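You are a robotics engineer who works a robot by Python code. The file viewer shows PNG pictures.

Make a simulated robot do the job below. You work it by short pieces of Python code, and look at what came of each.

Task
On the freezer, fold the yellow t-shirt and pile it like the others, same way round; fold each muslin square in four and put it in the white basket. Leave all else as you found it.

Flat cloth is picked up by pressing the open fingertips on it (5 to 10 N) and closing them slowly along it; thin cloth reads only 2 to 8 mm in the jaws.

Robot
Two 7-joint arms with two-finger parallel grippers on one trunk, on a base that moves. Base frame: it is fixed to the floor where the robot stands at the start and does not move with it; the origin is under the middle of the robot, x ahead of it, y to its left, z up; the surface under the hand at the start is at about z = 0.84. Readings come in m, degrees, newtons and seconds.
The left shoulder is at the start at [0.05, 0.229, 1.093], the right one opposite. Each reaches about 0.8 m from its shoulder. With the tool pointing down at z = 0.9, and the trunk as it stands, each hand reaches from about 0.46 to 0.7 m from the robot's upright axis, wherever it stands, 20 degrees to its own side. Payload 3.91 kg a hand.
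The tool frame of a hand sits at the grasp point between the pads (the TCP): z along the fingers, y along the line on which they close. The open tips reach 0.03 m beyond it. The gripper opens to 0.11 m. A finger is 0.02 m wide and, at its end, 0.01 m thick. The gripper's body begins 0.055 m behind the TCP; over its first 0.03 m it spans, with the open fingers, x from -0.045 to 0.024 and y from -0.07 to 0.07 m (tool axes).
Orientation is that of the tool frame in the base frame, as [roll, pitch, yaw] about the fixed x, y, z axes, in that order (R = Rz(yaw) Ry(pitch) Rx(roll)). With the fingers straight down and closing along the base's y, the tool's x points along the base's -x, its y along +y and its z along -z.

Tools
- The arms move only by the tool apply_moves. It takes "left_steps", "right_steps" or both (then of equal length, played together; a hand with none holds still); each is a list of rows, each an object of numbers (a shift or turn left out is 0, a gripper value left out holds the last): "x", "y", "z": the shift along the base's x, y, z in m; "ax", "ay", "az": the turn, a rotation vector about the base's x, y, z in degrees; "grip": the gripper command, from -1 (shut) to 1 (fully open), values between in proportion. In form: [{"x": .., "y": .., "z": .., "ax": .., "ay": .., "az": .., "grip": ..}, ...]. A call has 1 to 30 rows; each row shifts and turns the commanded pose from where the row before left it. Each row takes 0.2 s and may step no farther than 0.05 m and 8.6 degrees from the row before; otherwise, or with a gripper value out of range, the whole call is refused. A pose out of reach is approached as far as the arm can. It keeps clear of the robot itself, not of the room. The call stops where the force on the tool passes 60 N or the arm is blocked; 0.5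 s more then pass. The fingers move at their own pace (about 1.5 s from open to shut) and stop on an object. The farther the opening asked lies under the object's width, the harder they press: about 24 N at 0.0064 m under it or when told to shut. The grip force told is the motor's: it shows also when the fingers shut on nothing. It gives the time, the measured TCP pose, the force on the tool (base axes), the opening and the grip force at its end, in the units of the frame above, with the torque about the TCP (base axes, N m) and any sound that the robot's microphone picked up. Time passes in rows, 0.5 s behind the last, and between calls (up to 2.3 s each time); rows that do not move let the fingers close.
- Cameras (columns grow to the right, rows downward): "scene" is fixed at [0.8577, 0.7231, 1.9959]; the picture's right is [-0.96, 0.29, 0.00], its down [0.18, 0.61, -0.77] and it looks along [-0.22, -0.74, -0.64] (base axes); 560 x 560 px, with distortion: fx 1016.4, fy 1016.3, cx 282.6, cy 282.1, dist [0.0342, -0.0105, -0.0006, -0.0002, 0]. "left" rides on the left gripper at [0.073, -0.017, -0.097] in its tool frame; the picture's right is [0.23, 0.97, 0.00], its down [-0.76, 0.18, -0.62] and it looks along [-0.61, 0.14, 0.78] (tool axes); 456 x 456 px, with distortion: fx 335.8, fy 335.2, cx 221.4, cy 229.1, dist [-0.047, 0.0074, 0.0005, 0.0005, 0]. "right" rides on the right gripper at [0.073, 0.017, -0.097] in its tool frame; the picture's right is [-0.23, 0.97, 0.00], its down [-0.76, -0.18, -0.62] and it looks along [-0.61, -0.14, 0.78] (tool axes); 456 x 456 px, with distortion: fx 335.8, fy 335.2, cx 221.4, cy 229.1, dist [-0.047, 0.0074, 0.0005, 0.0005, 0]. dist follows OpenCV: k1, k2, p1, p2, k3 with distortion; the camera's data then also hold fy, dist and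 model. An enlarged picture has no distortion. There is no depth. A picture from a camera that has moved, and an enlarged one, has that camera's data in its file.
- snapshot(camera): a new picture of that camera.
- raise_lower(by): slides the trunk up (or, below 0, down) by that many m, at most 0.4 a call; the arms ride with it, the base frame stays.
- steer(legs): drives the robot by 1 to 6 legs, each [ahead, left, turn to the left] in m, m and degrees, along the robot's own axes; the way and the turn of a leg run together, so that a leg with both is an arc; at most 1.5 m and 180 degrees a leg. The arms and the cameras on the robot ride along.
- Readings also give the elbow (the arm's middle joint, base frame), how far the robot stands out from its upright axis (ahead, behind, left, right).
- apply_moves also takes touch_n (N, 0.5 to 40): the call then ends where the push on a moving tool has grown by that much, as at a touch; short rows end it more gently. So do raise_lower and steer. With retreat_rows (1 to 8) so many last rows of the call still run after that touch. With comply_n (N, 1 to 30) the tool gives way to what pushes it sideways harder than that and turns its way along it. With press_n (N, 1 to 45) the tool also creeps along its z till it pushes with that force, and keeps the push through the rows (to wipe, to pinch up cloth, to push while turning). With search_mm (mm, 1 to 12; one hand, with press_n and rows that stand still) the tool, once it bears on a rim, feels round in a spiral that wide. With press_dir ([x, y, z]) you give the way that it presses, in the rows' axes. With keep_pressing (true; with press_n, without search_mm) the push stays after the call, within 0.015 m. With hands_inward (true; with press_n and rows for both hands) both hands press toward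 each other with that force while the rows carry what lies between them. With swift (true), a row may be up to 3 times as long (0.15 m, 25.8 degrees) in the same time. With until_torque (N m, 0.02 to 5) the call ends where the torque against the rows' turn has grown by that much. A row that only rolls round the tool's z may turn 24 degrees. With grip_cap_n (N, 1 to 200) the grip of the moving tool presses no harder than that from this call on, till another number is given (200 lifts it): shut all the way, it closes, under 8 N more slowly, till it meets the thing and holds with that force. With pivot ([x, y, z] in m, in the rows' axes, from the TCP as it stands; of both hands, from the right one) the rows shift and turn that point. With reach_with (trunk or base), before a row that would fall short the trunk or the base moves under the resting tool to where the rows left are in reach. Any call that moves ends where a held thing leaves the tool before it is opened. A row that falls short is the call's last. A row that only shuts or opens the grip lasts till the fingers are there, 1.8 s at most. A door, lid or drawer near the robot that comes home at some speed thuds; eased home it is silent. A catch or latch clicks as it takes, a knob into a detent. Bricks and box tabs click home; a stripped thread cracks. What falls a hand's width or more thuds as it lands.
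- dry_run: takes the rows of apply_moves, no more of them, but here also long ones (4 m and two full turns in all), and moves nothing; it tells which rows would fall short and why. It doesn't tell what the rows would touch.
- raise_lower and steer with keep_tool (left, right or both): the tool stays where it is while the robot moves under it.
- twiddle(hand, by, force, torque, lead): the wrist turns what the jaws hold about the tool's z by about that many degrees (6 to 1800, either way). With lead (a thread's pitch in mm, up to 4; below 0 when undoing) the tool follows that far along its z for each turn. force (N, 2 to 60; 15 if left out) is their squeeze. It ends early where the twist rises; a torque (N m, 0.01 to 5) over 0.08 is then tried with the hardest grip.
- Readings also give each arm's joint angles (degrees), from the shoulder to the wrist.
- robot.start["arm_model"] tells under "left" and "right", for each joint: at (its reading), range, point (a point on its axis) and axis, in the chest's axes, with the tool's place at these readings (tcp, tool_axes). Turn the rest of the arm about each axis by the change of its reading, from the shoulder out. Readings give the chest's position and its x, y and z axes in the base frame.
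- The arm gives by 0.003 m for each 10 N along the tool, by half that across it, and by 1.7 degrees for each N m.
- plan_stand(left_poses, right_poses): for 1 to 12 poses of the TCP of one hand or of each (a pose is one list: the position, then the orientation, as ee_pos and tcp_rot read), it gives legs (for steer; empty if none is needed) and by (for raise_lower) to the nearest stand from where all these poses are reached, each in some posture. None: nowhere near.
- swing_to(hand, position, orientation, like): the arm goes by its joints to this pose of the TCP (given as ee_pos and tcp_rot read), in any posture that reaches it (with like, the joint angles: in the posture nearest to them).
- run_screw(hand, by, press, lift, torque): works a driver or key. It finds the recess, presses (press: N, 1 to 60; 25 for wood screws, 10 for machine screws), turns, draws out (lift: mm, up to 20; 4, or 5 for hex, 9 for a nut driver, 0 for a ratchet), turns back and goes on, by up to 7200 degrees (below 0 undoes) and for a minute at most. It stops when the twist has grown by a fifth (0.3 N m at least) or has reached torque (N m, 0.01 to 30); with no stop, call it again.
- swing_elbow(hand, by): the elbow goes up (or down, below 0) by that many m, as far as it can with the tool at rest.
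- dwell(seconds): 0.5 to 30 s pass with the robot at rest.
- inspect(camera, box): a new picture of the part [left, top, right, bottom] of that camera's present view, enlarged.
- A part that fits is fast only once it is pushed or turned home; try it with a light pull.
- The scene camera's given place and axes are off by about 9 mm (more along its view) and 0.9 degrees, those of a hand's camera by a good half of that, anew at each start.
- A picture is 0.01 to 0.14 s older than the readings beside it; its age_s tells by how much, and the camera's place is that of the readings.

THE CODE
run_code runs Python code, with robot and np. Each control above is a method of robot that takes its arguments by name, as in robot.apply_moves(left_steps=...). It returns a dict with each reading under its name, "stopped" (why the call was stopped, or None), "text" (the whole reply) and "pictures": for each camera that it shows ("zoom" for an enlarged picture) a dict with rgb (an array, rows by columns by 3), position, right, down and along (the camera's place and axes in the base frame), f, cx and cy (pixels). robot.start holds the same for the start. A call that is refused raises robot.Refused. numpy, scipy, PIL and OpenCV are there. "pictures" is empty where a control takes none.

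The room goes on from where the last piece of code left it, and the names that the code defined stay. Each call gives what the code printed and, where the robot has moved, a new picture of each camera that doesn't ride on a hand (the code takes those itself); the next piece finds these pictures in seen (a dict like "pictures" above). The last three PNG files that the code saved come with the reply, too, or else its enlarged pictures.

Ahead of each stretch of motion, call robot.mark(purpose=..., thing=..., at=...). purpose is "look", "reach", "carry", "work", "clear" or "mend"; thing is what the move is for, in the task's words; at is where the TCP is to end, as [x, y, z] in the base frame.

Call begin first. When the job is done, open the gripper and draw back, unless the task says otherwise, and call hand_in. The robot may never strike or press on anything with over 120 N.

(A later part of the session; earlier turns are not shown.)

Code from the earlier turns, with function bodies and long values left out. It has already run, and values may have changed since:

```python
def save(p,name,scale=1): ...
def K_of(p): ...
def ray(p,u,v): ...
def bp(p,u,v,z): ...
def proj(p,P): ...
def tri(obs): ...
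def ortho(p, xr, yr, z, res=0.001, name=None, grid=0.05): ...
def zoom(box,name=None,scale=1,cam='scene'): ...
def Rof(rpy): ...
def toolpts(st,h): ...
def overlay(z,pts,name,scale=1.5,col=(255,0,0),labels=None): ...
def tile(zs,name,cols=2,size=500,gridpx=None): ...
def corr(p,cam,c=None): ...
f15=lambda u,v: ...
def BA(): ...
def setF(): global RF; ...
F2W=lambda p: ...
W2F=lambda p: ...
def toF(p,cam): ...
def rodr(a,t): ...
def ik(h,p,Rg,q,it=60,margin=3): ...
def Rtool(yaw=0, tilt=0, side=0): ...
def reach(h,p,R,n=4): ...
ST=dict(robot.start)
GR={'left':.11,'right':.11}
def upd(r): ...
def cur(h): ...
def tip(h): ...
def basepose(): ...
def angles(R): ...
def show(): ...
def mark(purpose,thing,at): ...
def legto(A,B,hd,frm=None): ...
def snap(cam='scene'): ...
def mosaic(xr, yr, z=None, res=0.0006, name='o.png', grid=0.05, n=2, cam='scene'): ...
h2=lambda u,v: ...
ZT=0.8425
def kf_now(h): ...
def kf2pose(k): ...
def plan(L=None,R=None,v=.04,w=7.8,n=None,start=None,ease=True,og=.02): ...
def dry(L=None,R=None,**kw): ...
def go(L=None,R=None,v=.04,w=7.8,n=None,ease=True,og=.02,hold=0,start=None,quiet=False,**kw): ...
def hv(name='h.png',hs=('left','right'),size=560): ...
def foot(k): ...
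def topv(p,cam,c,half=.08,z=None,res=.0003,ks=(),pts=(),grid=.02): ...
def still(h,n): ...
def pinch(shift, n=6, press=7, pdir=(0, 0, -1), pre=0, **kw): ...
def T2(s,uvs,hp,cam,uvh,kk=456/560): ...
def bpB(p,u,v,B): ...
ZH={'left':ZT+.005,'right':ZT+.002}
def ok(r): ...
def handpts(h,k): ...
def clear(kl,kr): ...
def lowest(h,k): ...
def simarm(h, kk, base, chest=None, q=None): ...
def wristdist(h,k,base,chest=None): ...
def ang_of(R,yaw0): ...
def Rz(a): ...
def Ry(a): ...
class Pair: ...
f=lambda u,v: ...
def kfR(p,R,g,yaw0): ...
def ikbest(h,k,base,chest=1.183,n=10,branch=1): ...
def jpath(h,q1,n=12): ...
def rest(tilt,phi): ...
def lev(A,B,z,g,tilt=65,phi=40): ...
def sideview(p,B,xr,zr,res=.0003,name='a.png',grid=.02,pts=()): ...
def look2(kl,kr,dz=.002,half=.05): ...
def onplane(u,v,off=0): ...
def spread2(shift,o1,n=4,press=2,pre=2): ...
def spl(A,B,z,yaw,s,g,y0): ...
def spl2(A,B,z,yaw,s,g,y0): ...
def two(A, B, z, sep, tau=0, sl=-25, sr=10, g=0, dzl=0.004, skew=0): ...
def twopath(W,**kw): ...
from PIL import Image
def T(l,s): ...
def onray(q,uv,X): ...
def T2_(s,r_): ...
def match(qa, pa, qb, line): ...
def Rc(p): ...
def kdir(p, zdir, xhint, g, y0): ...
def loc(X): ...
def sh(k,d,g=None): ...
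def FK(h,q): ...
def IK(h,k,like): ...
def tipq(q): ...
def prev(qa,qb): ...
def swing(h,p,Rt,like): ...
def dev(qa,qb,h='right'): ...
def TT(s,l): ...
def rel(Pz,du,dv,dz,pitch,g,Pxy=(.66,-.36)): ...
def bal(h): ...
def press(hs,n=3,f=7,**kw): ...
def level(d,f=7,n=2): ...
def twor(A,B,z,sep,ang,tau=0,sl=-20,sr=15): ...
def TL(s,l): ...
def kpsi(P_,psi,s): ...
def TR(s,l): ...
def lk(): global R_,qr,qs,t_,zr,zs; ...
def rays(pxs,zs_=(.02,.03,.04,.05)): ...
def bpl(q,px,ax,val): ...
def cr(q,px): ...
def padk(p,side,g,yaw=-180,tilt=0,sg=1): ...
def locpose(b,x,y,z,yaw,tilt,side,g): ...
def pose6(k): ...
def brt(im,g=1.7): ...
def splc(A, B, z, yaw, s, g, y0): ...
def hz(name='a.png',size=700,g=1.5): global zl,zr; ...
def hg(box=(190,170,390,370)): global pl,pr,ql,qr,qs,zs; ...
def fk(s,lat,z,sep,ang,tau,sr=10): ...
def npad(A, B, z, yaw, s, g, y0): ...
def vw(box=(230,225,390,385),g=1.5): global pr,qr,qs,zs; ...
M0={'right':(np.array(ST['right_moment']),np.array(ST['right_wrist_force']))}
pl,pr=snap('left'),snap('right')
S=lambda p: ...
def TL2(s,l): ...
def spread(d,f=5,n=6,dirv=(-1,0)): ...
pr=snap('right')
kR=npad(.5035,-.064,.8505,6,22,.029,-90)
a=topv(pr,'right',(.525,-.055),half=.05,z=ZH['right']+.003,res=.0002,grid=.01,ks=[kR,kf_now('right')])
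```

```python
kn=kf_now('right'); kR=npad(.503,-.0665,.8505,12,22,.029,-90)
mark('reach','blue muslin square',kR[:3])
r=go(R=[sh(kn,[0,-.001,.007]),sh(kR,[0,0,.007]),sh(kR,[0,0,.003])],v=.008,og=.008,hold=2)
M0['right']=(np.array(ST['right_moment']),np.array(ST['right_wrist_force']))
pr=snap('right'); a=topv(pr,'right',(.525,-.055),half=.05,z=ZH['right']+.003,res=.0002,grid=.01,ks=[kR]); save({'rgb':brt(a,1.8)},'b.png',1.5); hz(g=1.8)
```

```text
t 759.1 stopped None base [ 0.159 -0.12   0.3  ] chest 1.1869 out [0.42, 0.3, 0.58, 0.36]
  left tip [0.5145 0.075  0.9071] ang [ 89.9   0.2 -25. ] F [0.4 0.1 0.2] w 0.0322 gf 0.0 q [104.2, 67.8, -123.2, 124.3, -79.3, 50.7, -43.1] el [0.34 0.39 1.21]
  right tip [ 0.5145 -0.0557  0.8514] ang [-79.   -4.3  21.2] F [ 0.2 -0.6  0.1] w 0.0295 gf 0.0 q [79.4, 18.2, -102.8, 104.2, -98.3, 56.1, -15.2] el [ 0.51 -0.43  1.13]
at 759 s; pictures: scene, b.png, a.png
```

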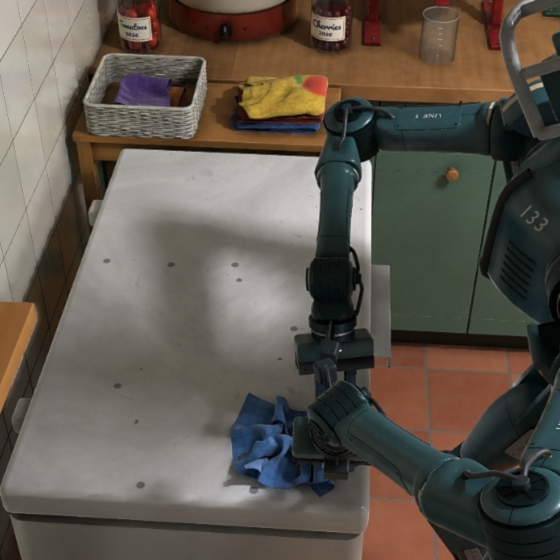

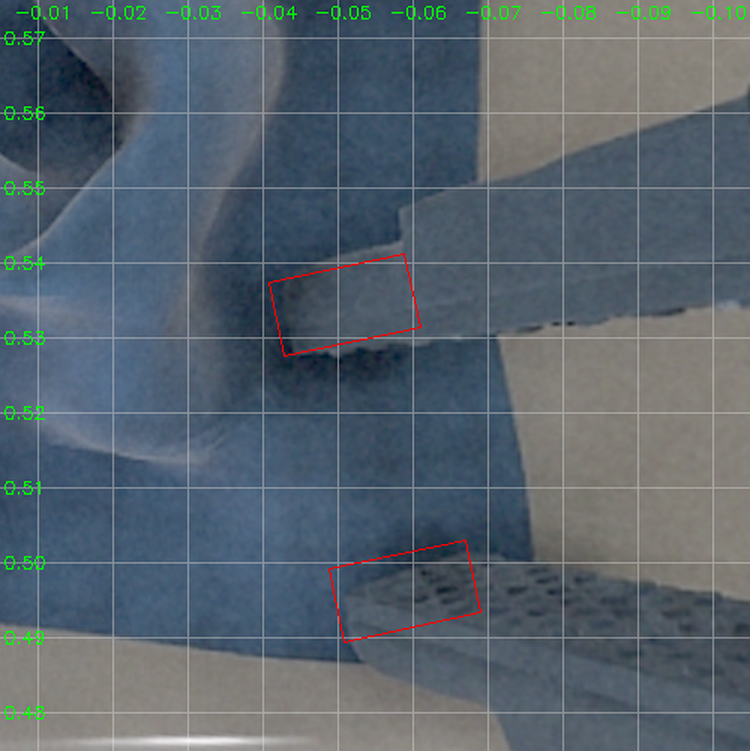

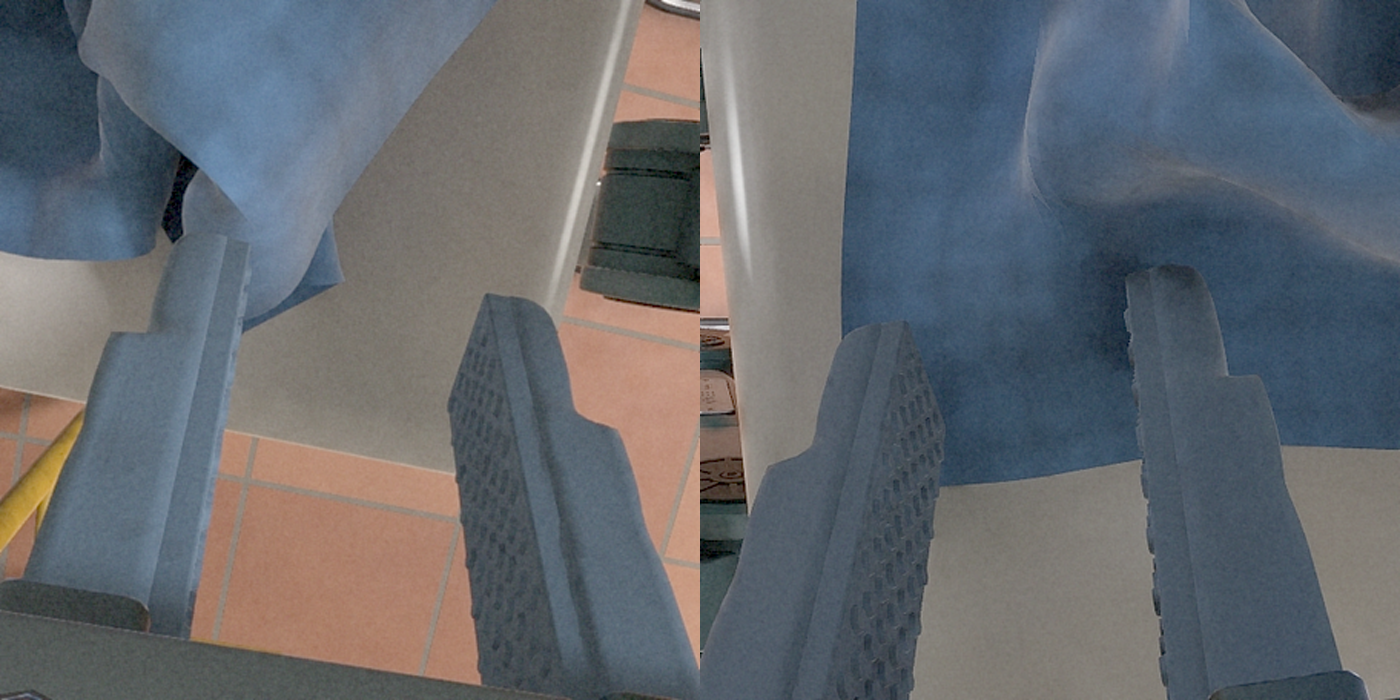

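```python
kn=kf_now('right'); kR=npad(.4885,-.066,.8505,3,22,.029,-90)
r=go(R=[sh(kn,[0,0,.008]),sh(kR,[0,0,.009]),sh(kR,[0,0,.006])],v=.006,hold=2)
M0['right']=(np.array(ST['right_moment']),np.array(ST['right_wrist_force']))
pr=snap('right'); a=topv(pr,'right',(.515,-.055),half=.05,z=ZH['right']+.003,res=.0002,grid=.01,ks=[kR]); save({'rgb':brt(a,1.8)},'b.png',1.5)
```

```text
t 760.8 stopped None base [ 0.159 -0.12   0.3  ] chest 1.1869 out [0.41, 0.3, 0.58, 0.37]
  left tip [0.5145 0.075  0.907 ] ang [ 89.9   0.2 -25. ] F [0.3 0.1 0.4] w 0.0322 gf 0.1 q [104.2, 67.8, -123.2, 124.3, -79.3, 50.7, -43.1] el [0.34 0.39 1.21]
  right tip [ 0.5026 -0.0568  0.8559] ang [-87.   -1.4  21.7] F [ 0.2 -0.6 -0.1] w 0.0295 gf 0.1 q [79.6, 19.1, -103.2, 109.4, -105.0, 56.2, 0.0] el [ 0.51 -0.43  1.13]
at 761 s; pictures: scene, b.png
```

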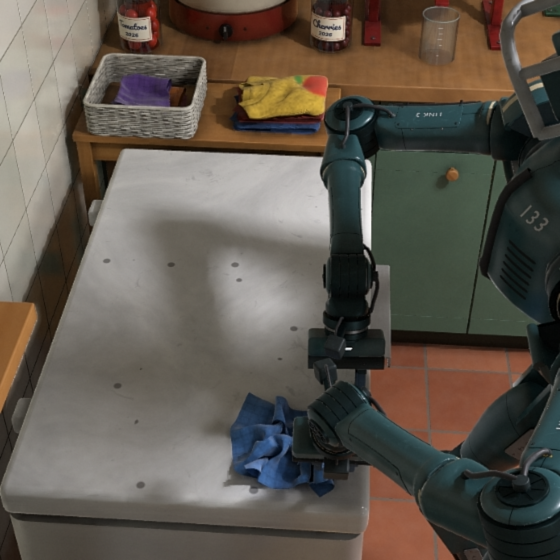

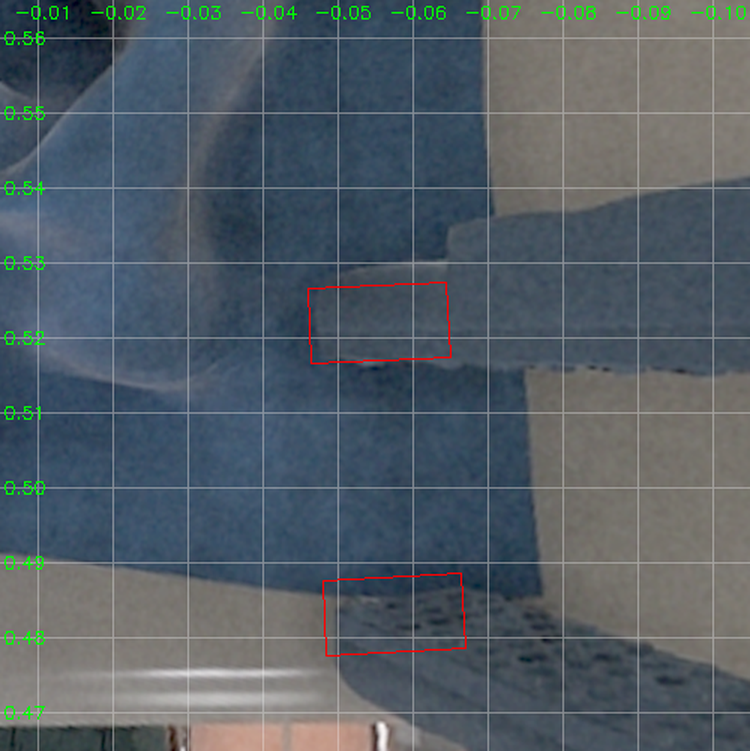

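```python
r=go(R=[sh(kR,[.0005,0,.0005])],v=.004,quiet=True)
r=press(['right'],n=4,f=7); o=bal('right')
if abs(o[0])>.009: o=level({'right':float(np.sign(o[0])*(.8 if abs(o[0])>.017 else .35))},n=2)[0]
if abs(o[0])<.011:
    r=pinch({'right':(.011,.0005)},n=7,press=7)
    r=upd(robot.apply_moves(right_steps=[dict(grip=-1)],grip_cap_n=20)); show()
hz(g=1.8)
```

```text
right Fz 6.2 centre of pressure along tool y 0.0011 finger at 0.0195 y [1.   0.05 0.  ]
t 764.6 stopped None base [ 0.159 -0.12   0.3  ] chest 1.187 out [0.41, 0.3, 0.58, 0.37]
  left tip [0.514  0.0748 0.9073] ang [ 89.8   0.1 -25. ] F [0.4 0.1 0.3] w 0.0322 gf 0.0 q [104.2, 67.8, -123.2, 124.2, -79.3, 50.7, -43.1] el [0.34 0.39 1.21]
  right tip [ 0.5142 -0.0548  0.8513] ang [-87.3  -1.   22.3] F [-1.1 -1.6  8. ] w 0.0018 gf 12.9 q [78.8, 19.0, -102.9, 106.9, -104.5, 55.2, -2.2] el [ 0.51 -0.43  1.12]
t 765.0 stopped None base [ 0.159 -0.12   0.3  ] chest 1.1869 out [0.41, 0.3, 0.58, 0.37]
  left tip [0.5142 0.075  0.9072] ang [ 89.9   0.2 -25. ] F [0.3 0.1 0.2] w 0.0322 gf 0.1 q [104.2, 67.8, -123.2, 124.2, -79.3, 50.7, -43.2] el [0.34 0.39 1.21]
  right tip [ 0.514  -0.0549  0.8515] ang [-87.2  -1.   22.6] F [-0.5 -0.9  7.9] w 0.0016 gf 24.1 q [78.7, 19.3, -102.9, 107.2, -104.7, 55.0, -2.2] el [ 0.5  -0.43  1.12]
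at 765 s; pictures: scene, a.png
```

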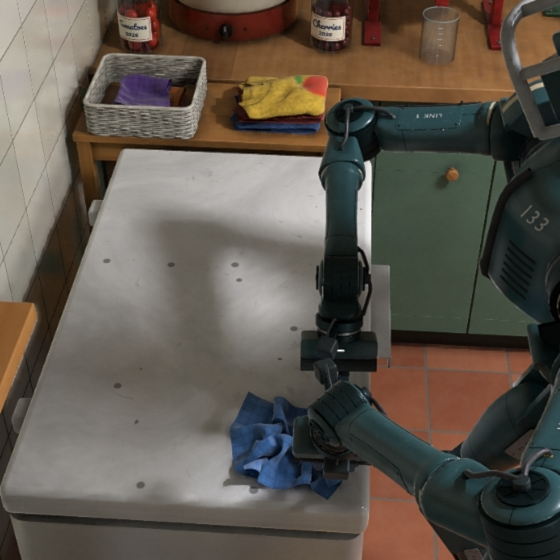

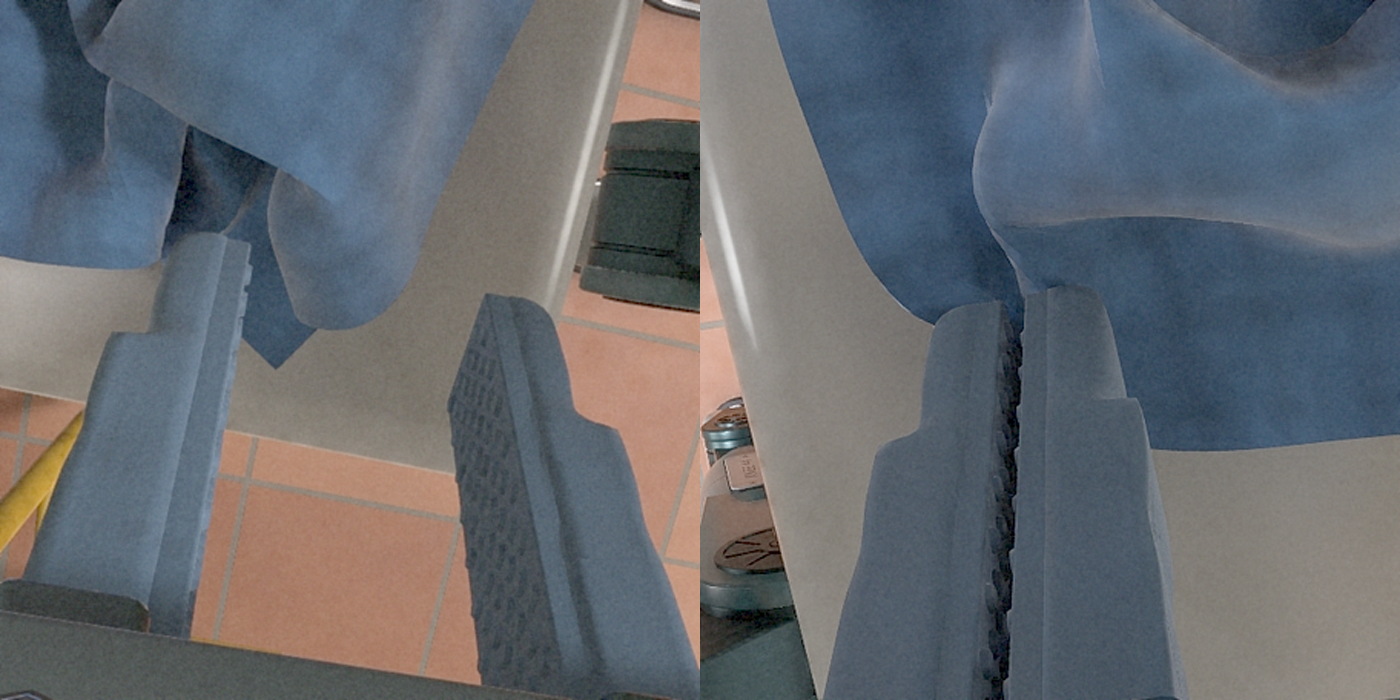

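```python
kn=kf_now('right'); kb=sh(kn,[.002,-.008,.02],0)
mark('work','blue muslin square',kb[:3])
r=go(R=[kb],v=.008,hold=1)
hz(g=1.8); zs=zoom([270,375,400,505]); save({'rgb':brt(zs['rgb'],1.5)},'b.png',1.3)
```

```text
t 766.1 stopped None base [ 0.159 -0.12   0.3  ] chest 1.1869 out [0.42, 0.3, 0.58, 0.38]
  left tip [0.5146 0.0749 0.9072] ang [ 89.9   0.2 -25. ] F [ 0.4 -0.1  0.2] w 0.0322 gf 0.1 q [104.2, 67.8, -123.2, 124.3, -79.2, 50.7, -43.2] el [0.34 0.39 1.21]
  right tip [ 0.5166 -0.0635  0.8684] ang [-87.3  -1.   22.4] F [ 0.4 -0.5 -0.4] w 0.0016 gf 23.6 q [80.5, 21.1, -101.6, 109.0, -102.5, 56.5, -2.9] el [ 0.5  -0.44  1.13]
at 766 s; pictures: scene, a.png, b.png
```

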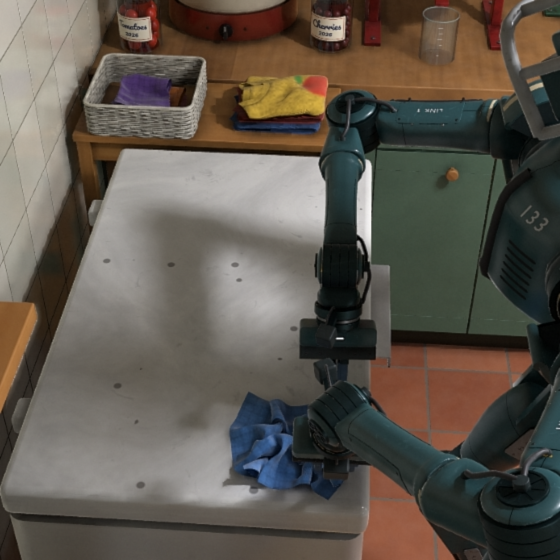

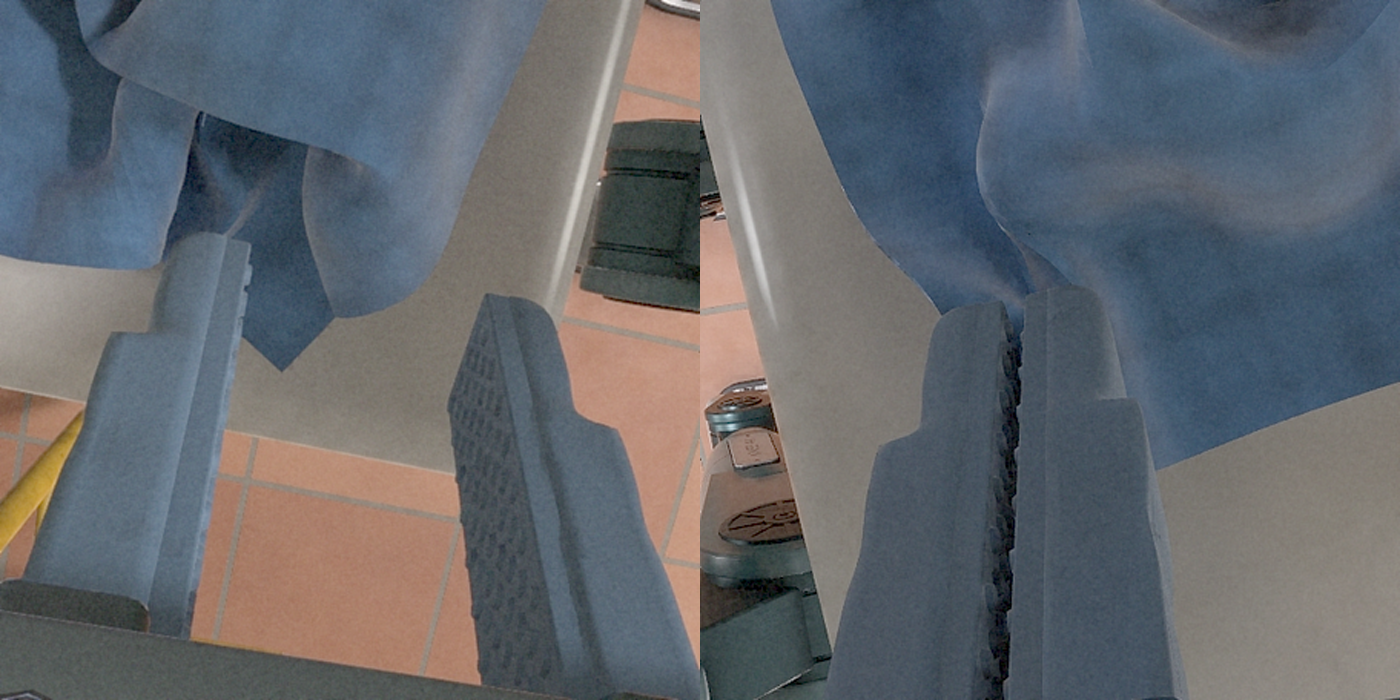

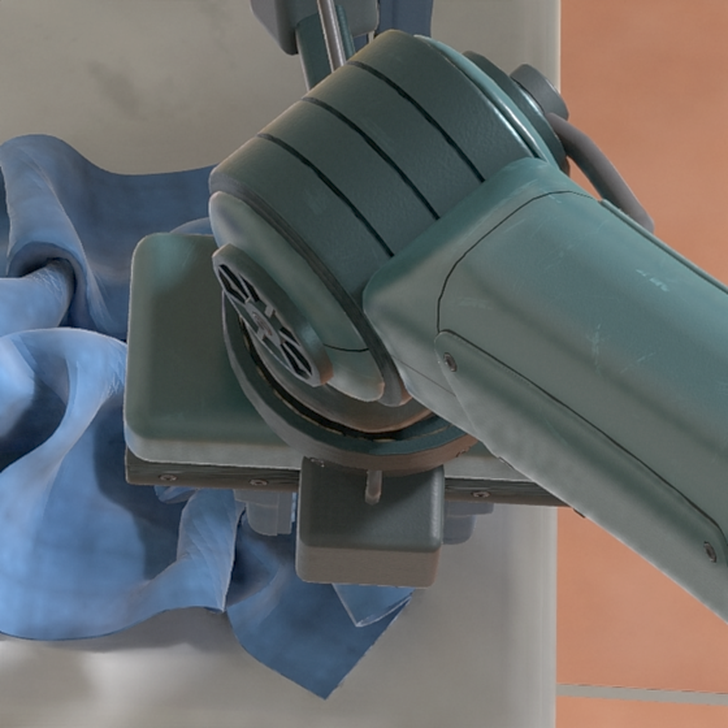

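```python
print(kf_now('left'),kf_now('right'))
```

```text
[ 5.14564247e-01  7.49128940e-02  9.07210932e-01  8.99093689e+01
  1.57737941e-01 -2.50002829e+01  3.40000000e-02] [ 5.16584564e-01 -6.35430322e-02  8.68363661e-01 -8.73185703e+01
 -1.00481024e+00  2.23788229e+01  0.00000000e+00]
at 766 s; pictures: none, as the robot has not moved
```

```python
hg((200,200,420,420))
a=topv(pl,'left',(0.54,0.06),half=.07,z=ZH['left']+.002,res=.07/400,grid=.01); Image.fromarray(brt(a,1.3)).save('b.png')
mosaic((0.44,0.74),(-0.15,0.15),z=ZT+.004,res=.0004,name='o.png',grid=.05);
```

```text
at 766 s; pictures: a.png, b.png, o.png
```

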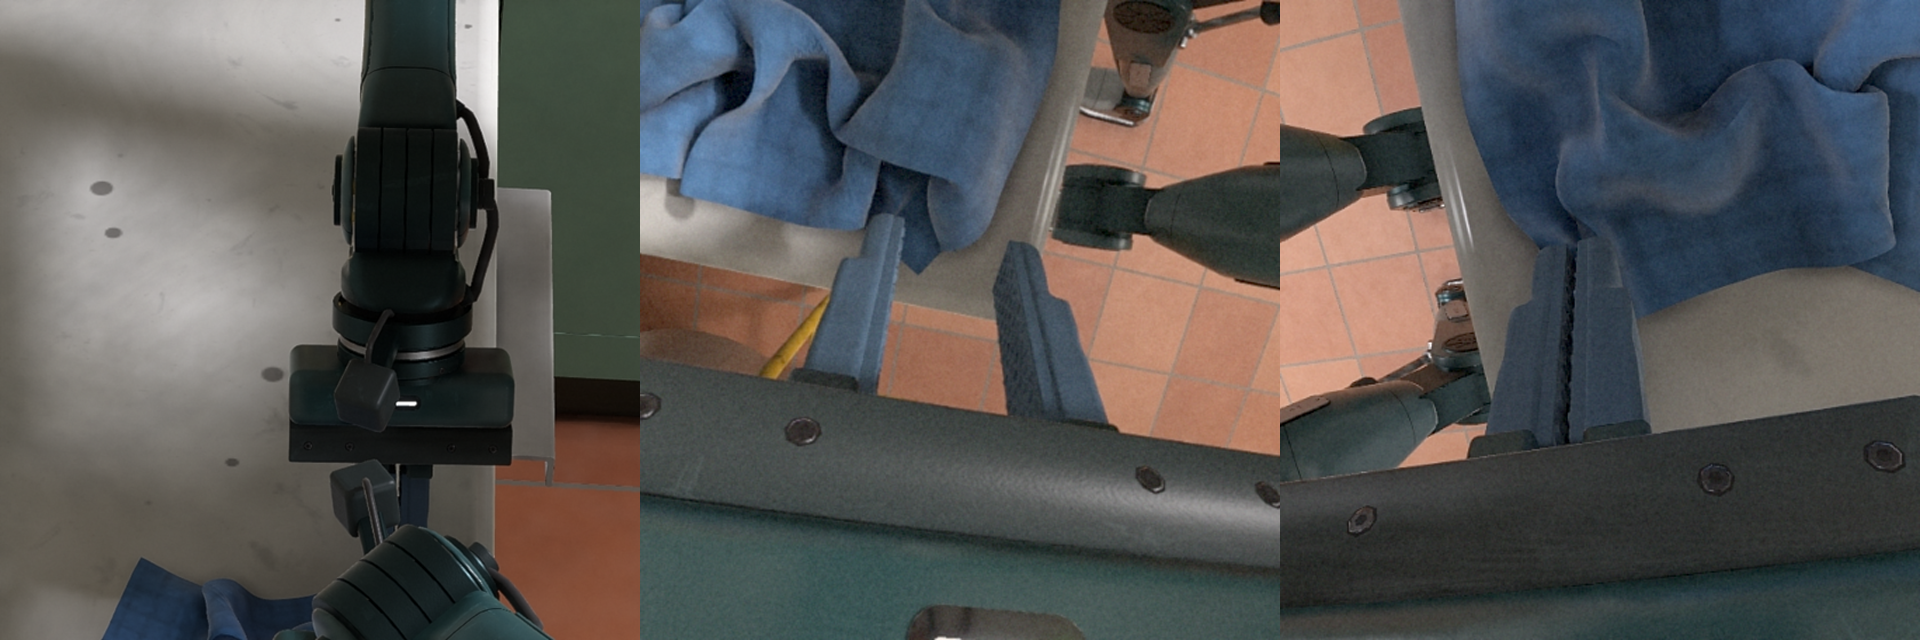

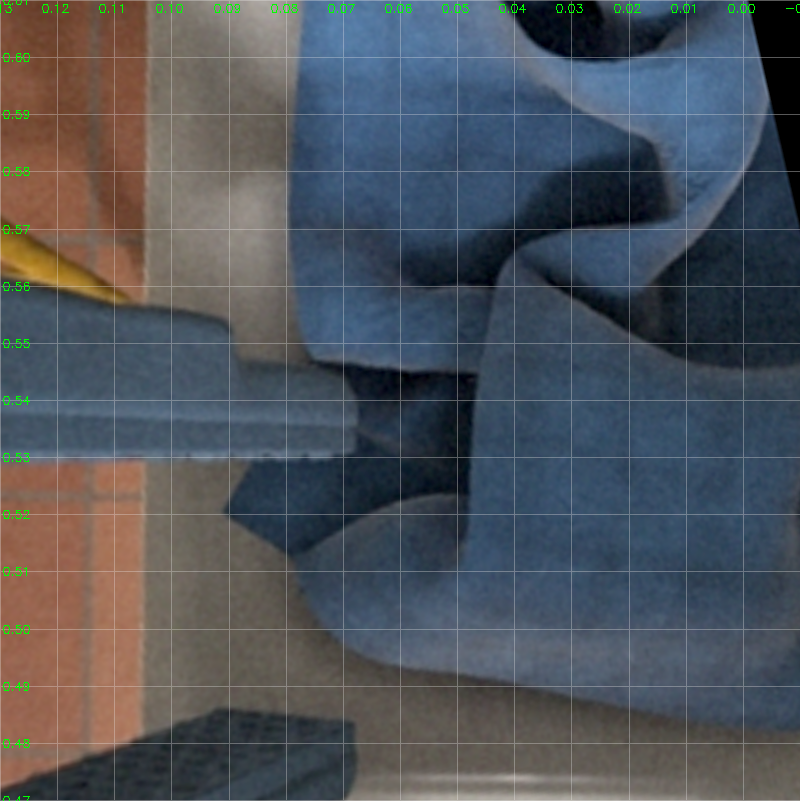

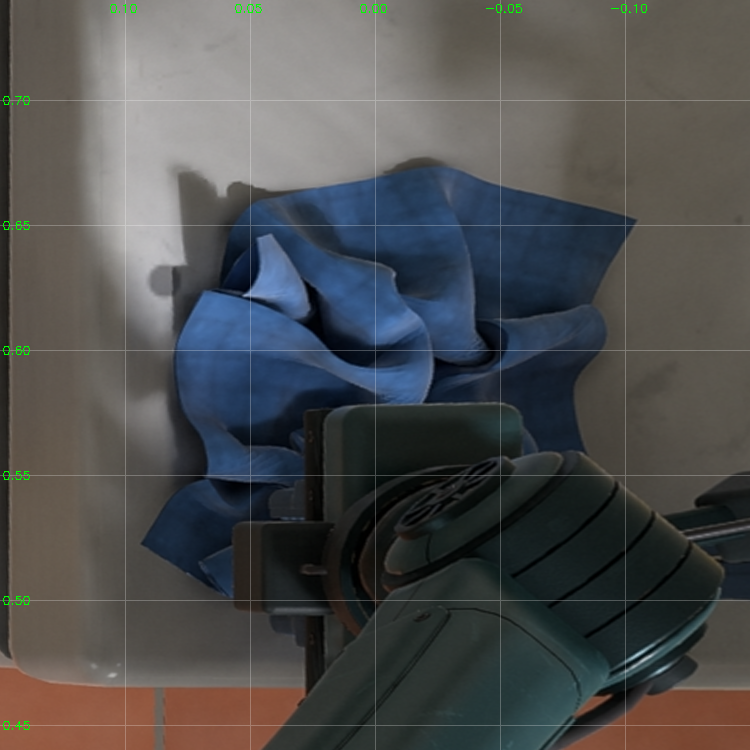

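```python
C=np.array([0.5215,0.0915]); ang=-30; uu=np.array([np.cos(np.radians(ang)),np.sin(np.radians(ang))]); vv=np.array([uu[1],-uu[0]])
g=0.040
Pf=C+.021*uu+.008*vv; Pn=Pf-g*uu
kl=npad(Pn[0],Pn[1],0.8535,ang,-25,g,90); print(Pf,Pn,kl)
k1=kl.copy(); k1[2]+=.017
mark('reach','blue muslin square',kl[:3])
go(L=[k1],v=.02,hold=2)
M0['left']=(np.array(ST['left_moment']),np.array(ST['left_wrist_force']))
pl=snap('left')
a=topv(pl,'left',(0.525,0.07),half=.05,z=ZH['left']+.001,res=.05/400,grid=.01,ks=[kl],pts=[Pf,Pn]); tile([brt(a,1.5),brt(pl['rgb'],1.5)],'b.png',size=800)
```

```text
[0.53568653 0.0740718 ] [0.50104552 0.0940718 ] [ 5.14061063e-01  7.66153839e-02  8.53500000e-01  6.23788697e+01
 -1.21990817e+01 -2.19905449e+01  4.00000000e-02]
t 767.6 stopped None base [ 0.159 -0.12   0.3  ] chest 1.1869 out [0.46, 0.3, 0.56, 0.38]
  left tip [0.5147 0.0763 0.8703] ang [ 62.3 -12.2 -22. ] F [ 0.2 -0.   0.4] w 0.0392 gf 0.1 q [95.8, 58.6, -119.9, 112.1, -69.9, 58.2, -79.1] el [0.38 0.37 1.2 ]
  right tip [ 0.5167 -0.0636  0.8679] ang [-87.3  -1.   22.4] F [ 0.5 -0.5 -0.5] w 0.0016 gf 24.1 q [80.5, 21.0, -101.7, 109.0, -102.5, 56.5, -2.8] el [ 0.5  -0.44  1.13]
at 768 s; pictures: scene, b.png
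```

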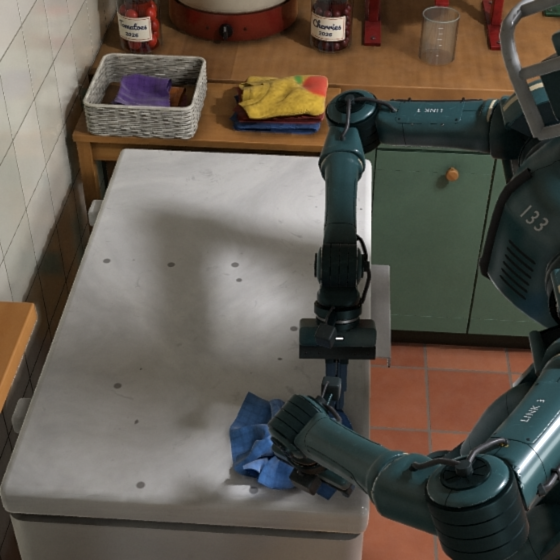

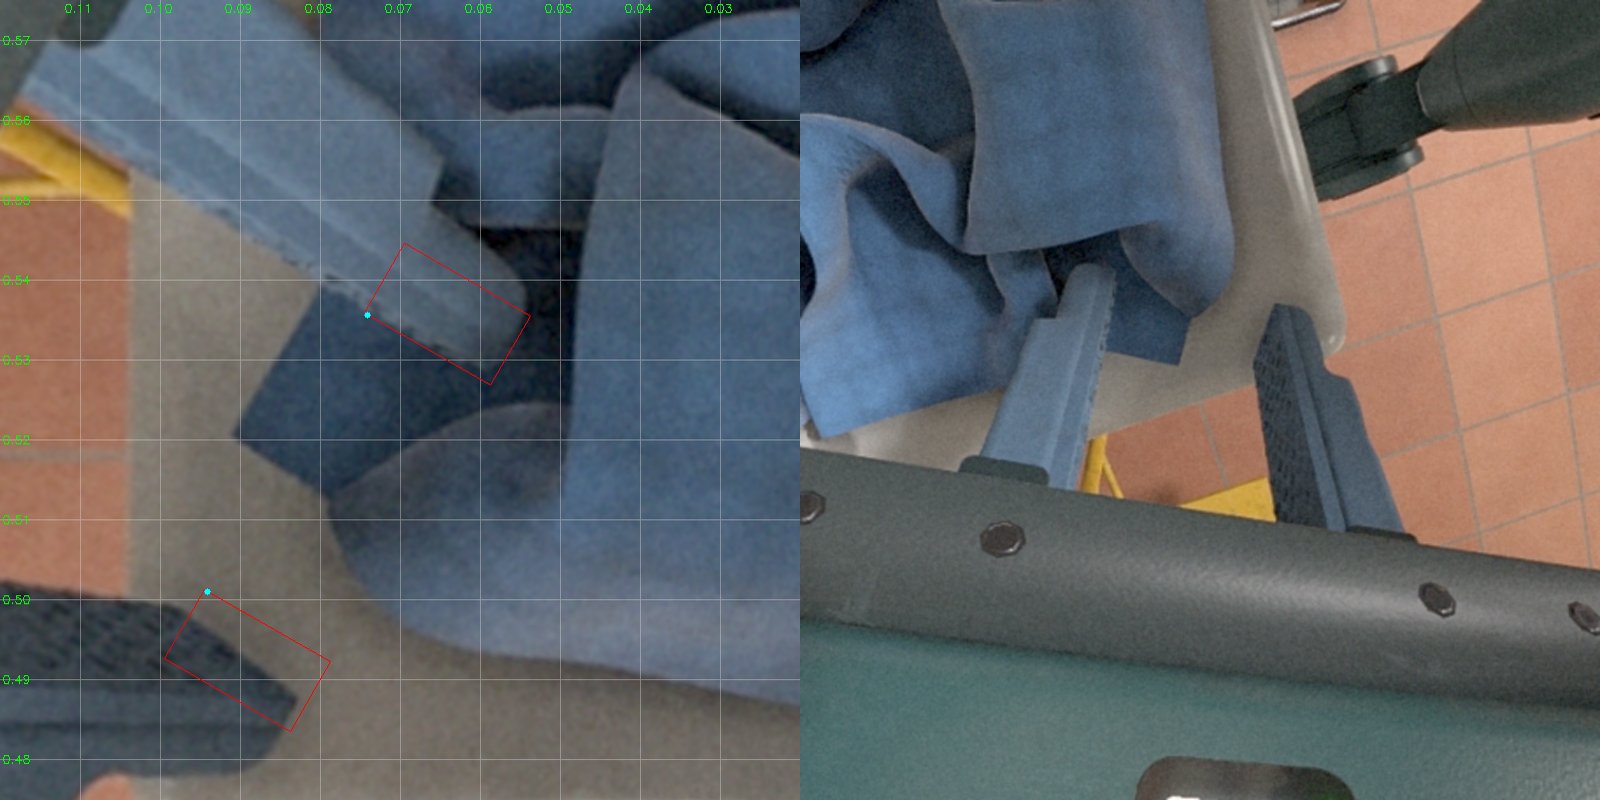

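```python
mark('work','blue muslin square',kl[:3])
k2=kl.copy(); k2[2]+=.002
go(L=[k2],v=.012,quiet=True)
press(['left'],n=4,f=7); show(); bal('left')
pl=snap('left'); tile([brt(zoom([110,80,330,300],cam='left')['rgb'],1.6)],'b.png',cols=1,size=800)
```

```text
t 769.6 stopped None base [ 0.159 -0.12   0.3  ] chest 1.1872 out [0.46, 0.3, 0.55, 0.38]
  left tip [0.514  0.0766 0.8548] ang [ 62.3 -12.  -22.1] F [-0.6  1.2  8.1] w 0.0389 gf 0.1 q [94.9, 57.7, -121.9, 111.1, -70.3, 55.4, -80.2] el [0.39 0.36 1.19]
  right tip [ 0.5159 -0.0637  0.8677] ang [-87.3  -1.   22.4] F [ 0.4 -0.6 -0.6] w 0.0016 gf 24.2 q [80.4, 21.0, -101.7, 109.0, -102.6, 56.5, -2.8] el [ 0.5  -0.44  1.13]
left Fz 7.7 centre of pressure along tool y -0.0153 finger at 0.025 y [-0.87  0.5  -0.  ]
at 770 s; pictures: scene, b.png
```

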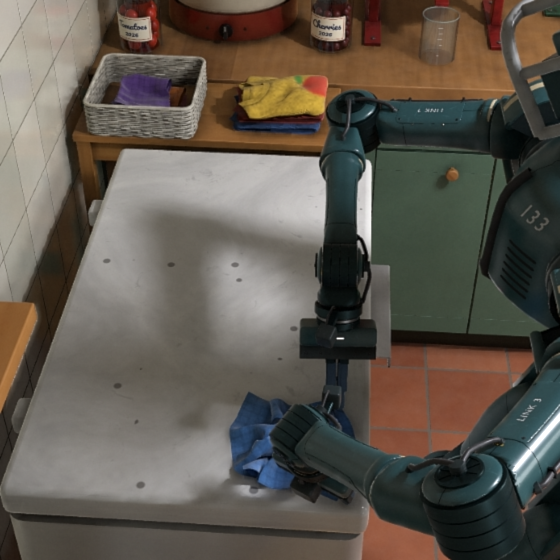

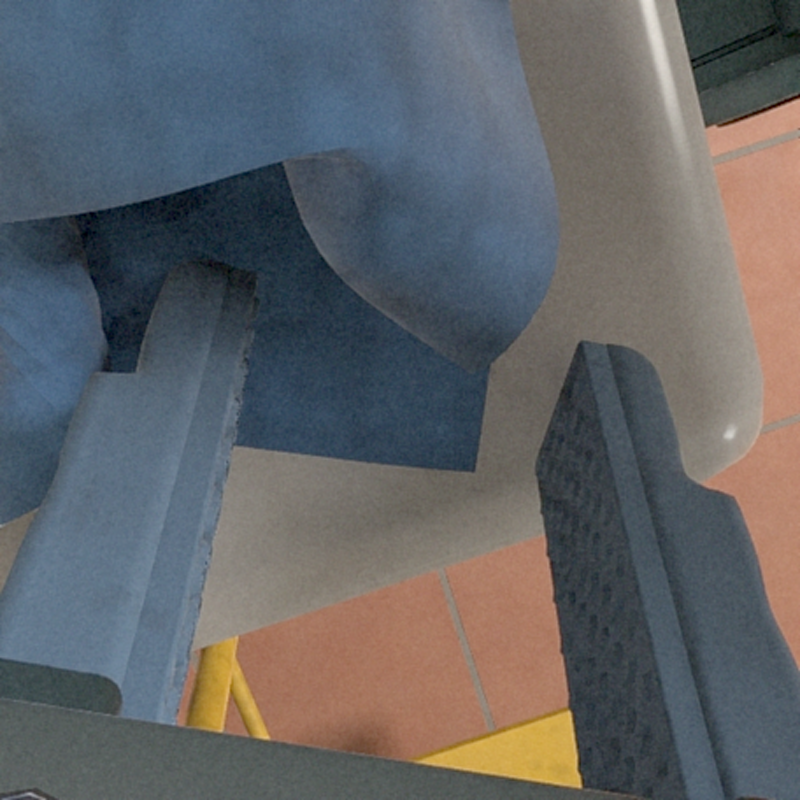

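```python
kr=kf_now('right'); k1=kr.copy(); k1[:3]=[0.497,-0.125,0.874]; k1[3]-=8
mark('work','blue muslin square',k1[:3])
go(R=[k1],v=.012); bal('left')
hg((200,200,420,420))
pl=snap('left')
a=topv(pl,'left',(0.52,0.06),half=.05,z=ZH['left']+.001,res=.05/400,grid=.01,ks=[kf_now('left')]); tile([brt(a,1.5),brt(zoom([110,80,330,300],cam='left')['rgb'],1.6)],'b.png',size=800)
```

```text
t 771.5 stopped None base [ 0.159 -0.12   0.3  ] chest 1.1872 out [0.46, 0.3, 0.55, 0.44]
  left tip [0.5141 0.0765 0.8548] ang [ 62.3 -11.9 -22.2] F [-0.5  0.7  7.6] w 0.0389 gf 0.1 q [94.9, 57.7, -121.9, 111.1, -70.2, 55.4, -80.2] el [0.39 0.36 1.19]
  right tip [ 0.4971 -0.125   0.8735] ang [-95.1  -1.2  22.1] F [ 0.4 -0.4 -0.6] w 0.0016 gf 24.1 q [80.5, 33.1, -102.0, 119.6, -103.8, 57.2, 3.3] el [ 0.48 -0.5   1.14]
left Fz 7.2 centre of pressure along tool y -0.0144 finger at 0.025 y [-0.87  0.5  -0.01]
at 772 s; pictures: scene, a.png, b.png
```

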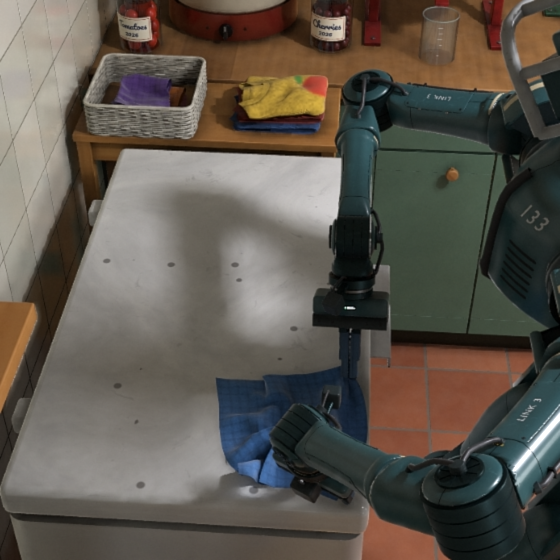

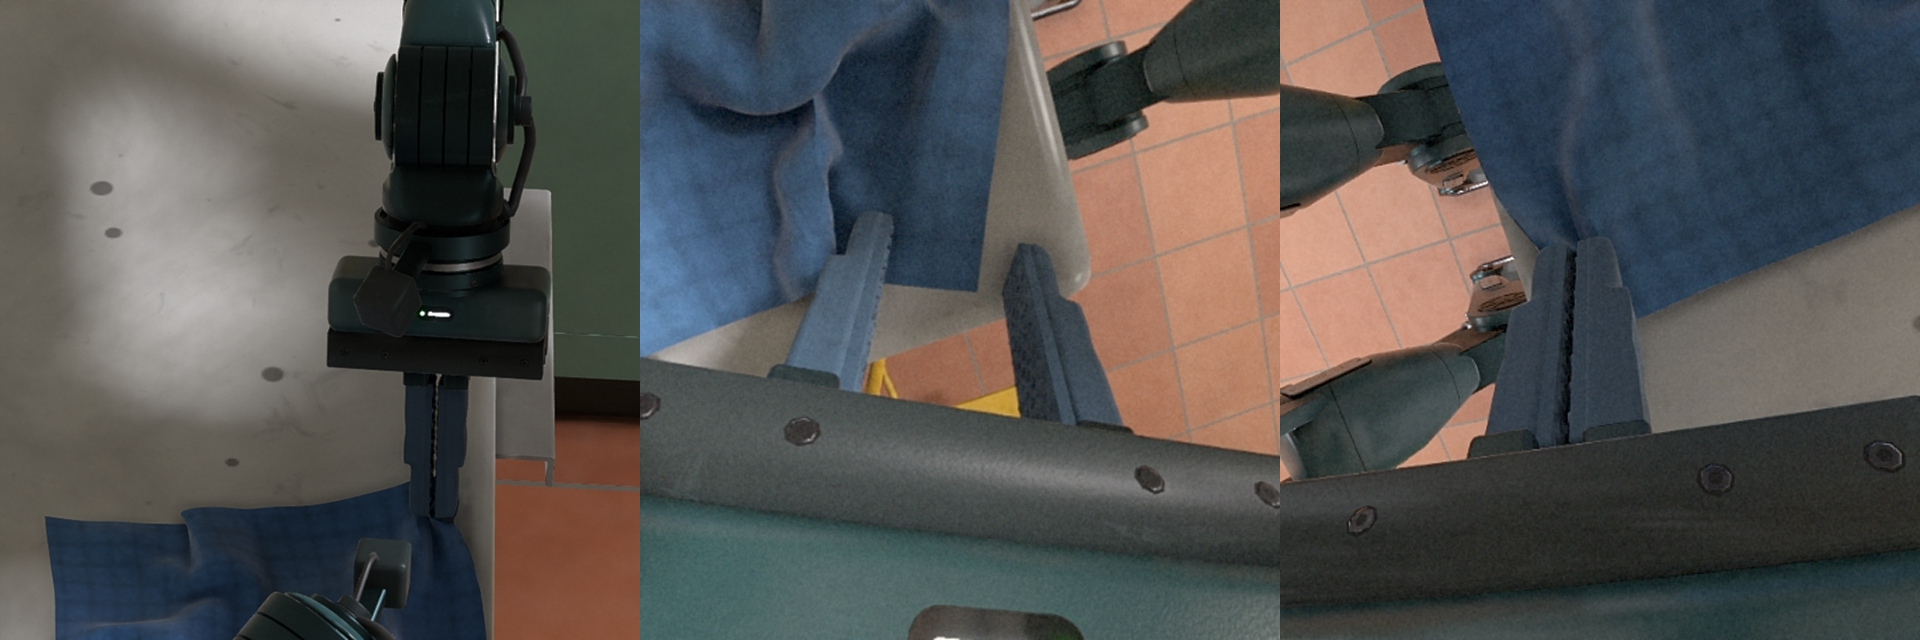

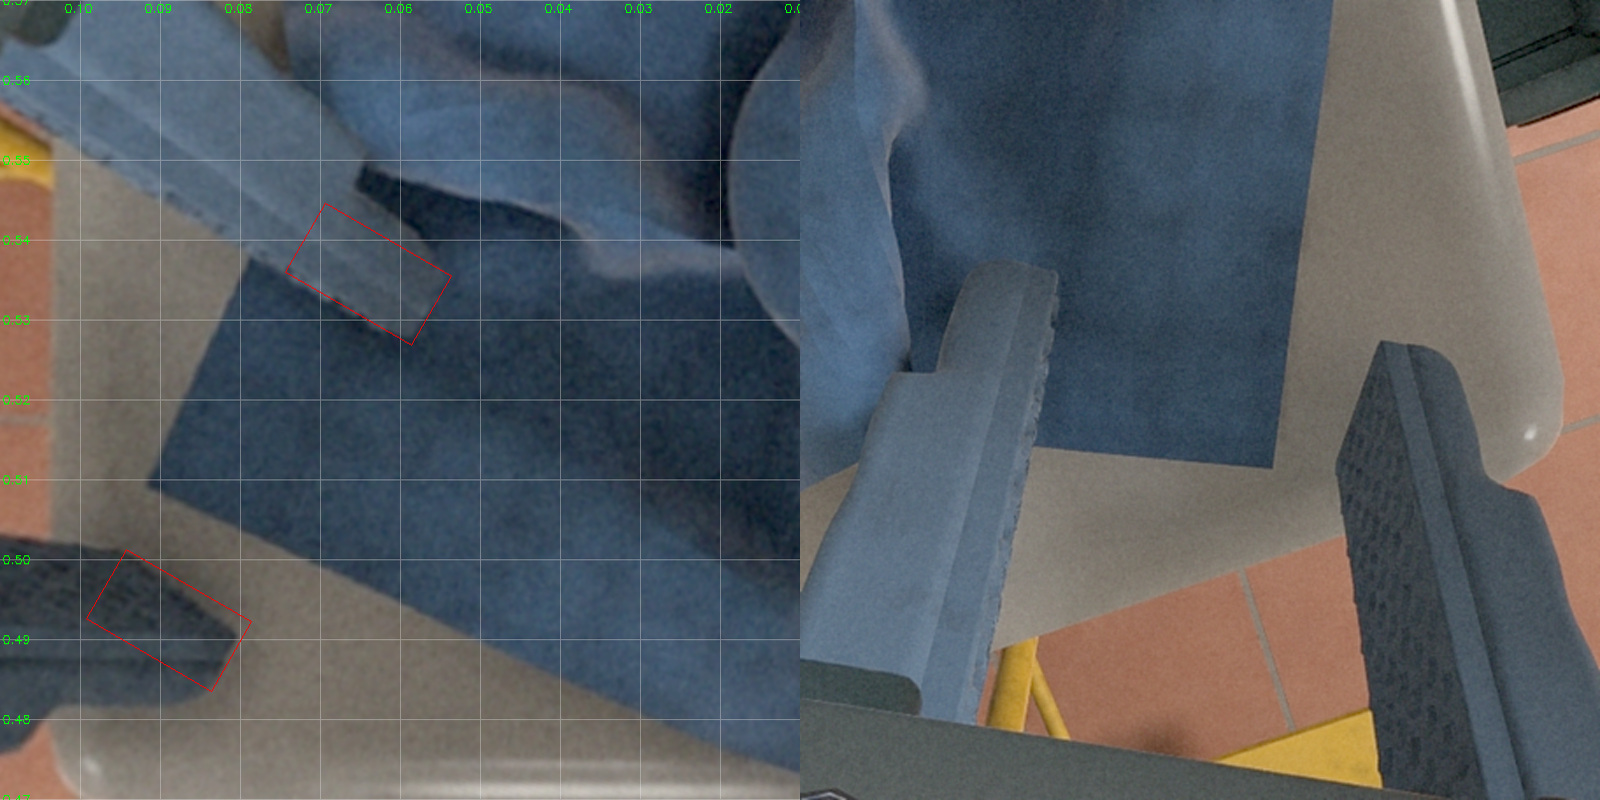

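```python
mark('work','blue muslin square',tip('left')+np.r_[.017*uu,0])
pinch({'left':tuple(.017*uu)},n=8,press=7)
r=upd(robot.apply_moves(left_steps=[dict(grip=-1)],grip_cap_n=20)); show()
hz()
```

```text
t 773.6 stopped None base [ 0.159 -0.12   0.3  ] chest 1.1872 out [0.47, 0.3, 0.54, 0.44]
  left tip [0.5285 0.0677 0.8551] ang [ 62.4 -11.9 -22. ] F [-0.5  0.5  6.6] w 0.0022 gf 9.6 q [94.1, 54.8, -120.7, 108.2, -69.0, 55.7, -80.2] el [0.4  0.35 1.19]
  right tip [ 0.4971 -0.1248  0.8735] ang [-95.1  -1.2  22.1] F [ 0.2 -0.5 -0.7] w 0.0016 gf 24.4 q [80.5, 33.1, -102.0, 119.6, -103.8, 57.2, 3.3] el [ 0.48 -0.5   1.14]
t 774.1 stopped None base [ 0.159 -0.12   0.3  ] chest 1.1872 out [0.47, 0.3, 0.54, 0.44]
  left tip [0.5286 0.0679 0.8551] ang [ 62.5 -12.3 -22.3] F [-0.8 -0.4  6.7] w 0.002 gf 24.2 q [93.9, 54.7, -120.5, 107.7, -68.3, 56.1, -80.7] el [0.4  0.35 1.19]
  right tip [ 0.4971 -0.125   0.8735] ang [-95.1  -1.2  22.1] F [ 0.2 -0.6 -0.8] w 0.0016 gf 24.1 q [80.5, 33.1, -102.0, 119.6, -103.8, 57.2, 3.3] el [ 0.48 -0.5   1.14]
at 774 s; pictures: scene, a.png
```

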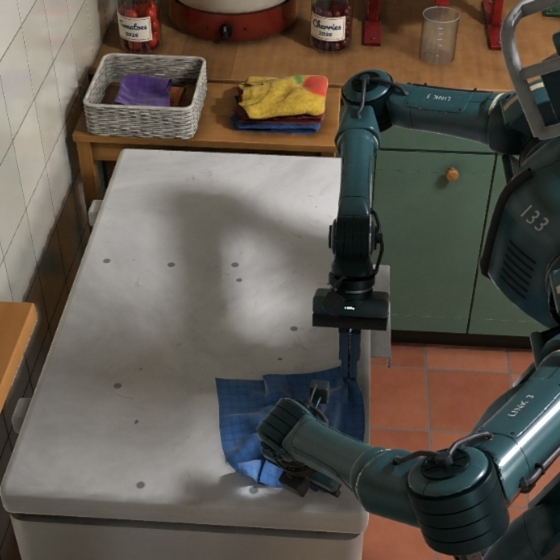

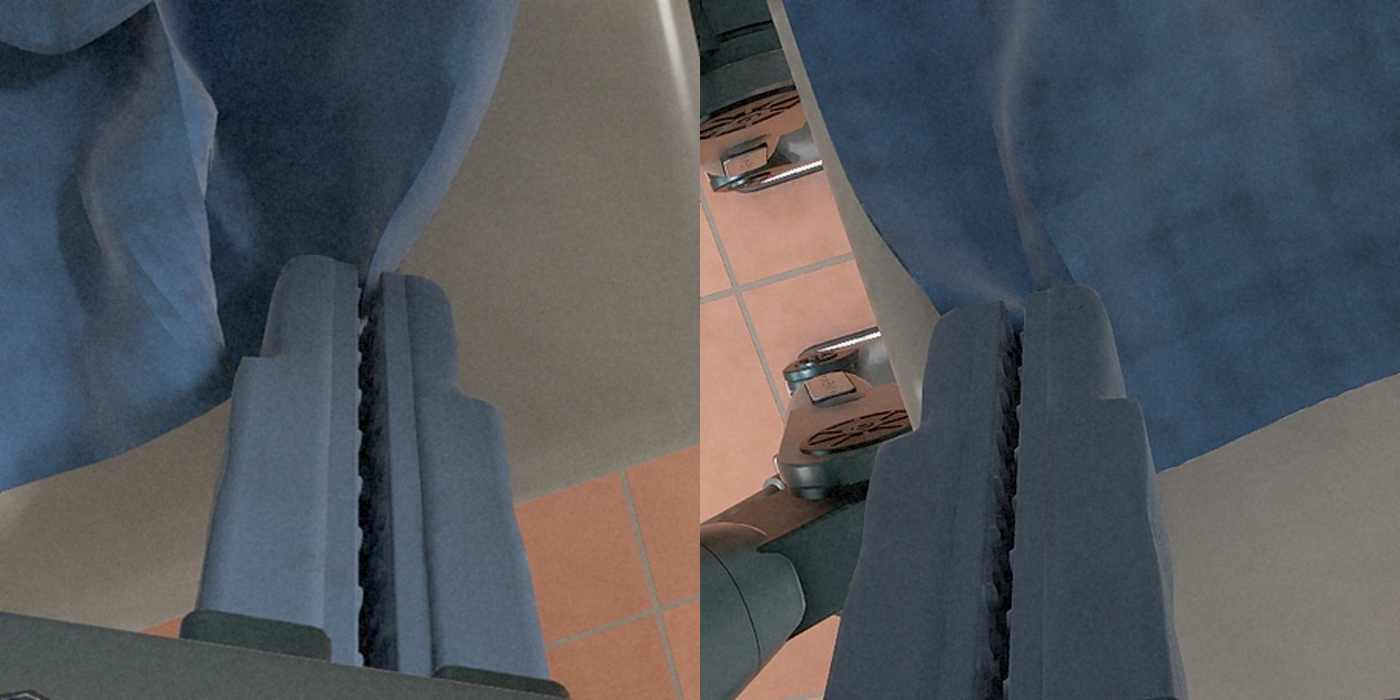

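```python
k1=twor(0.525,-0.03,0.065,0.200,-8,0,sl=-25,sr=18); k1[0][3]-=8
Ls,Rs=twopath([(0.555,-0.07,0.17,0.205,0),(0.59,-0.17,0.255,0.207,0),(0.60,-0.275,0.275,0.207,0)],sl=-25,sr=14)
Ls=[k1[0]]+Ls; Rs=[k1[1]]+Rs
print([round(clear(a,b),3) for a,b in zip(Ls,Rs)])
print(dry(Ls,Rs))
```

```text
[np.float64(0.099), np.float64(0.095), np.float64(0.097), np.float64(0.097)]
N 13 every row is in reach
{'stopped': None, 'text': 'every row is in reach', 'every row is in reach': '', 'pictures': {}}
at 774 s; pictures: scene
```

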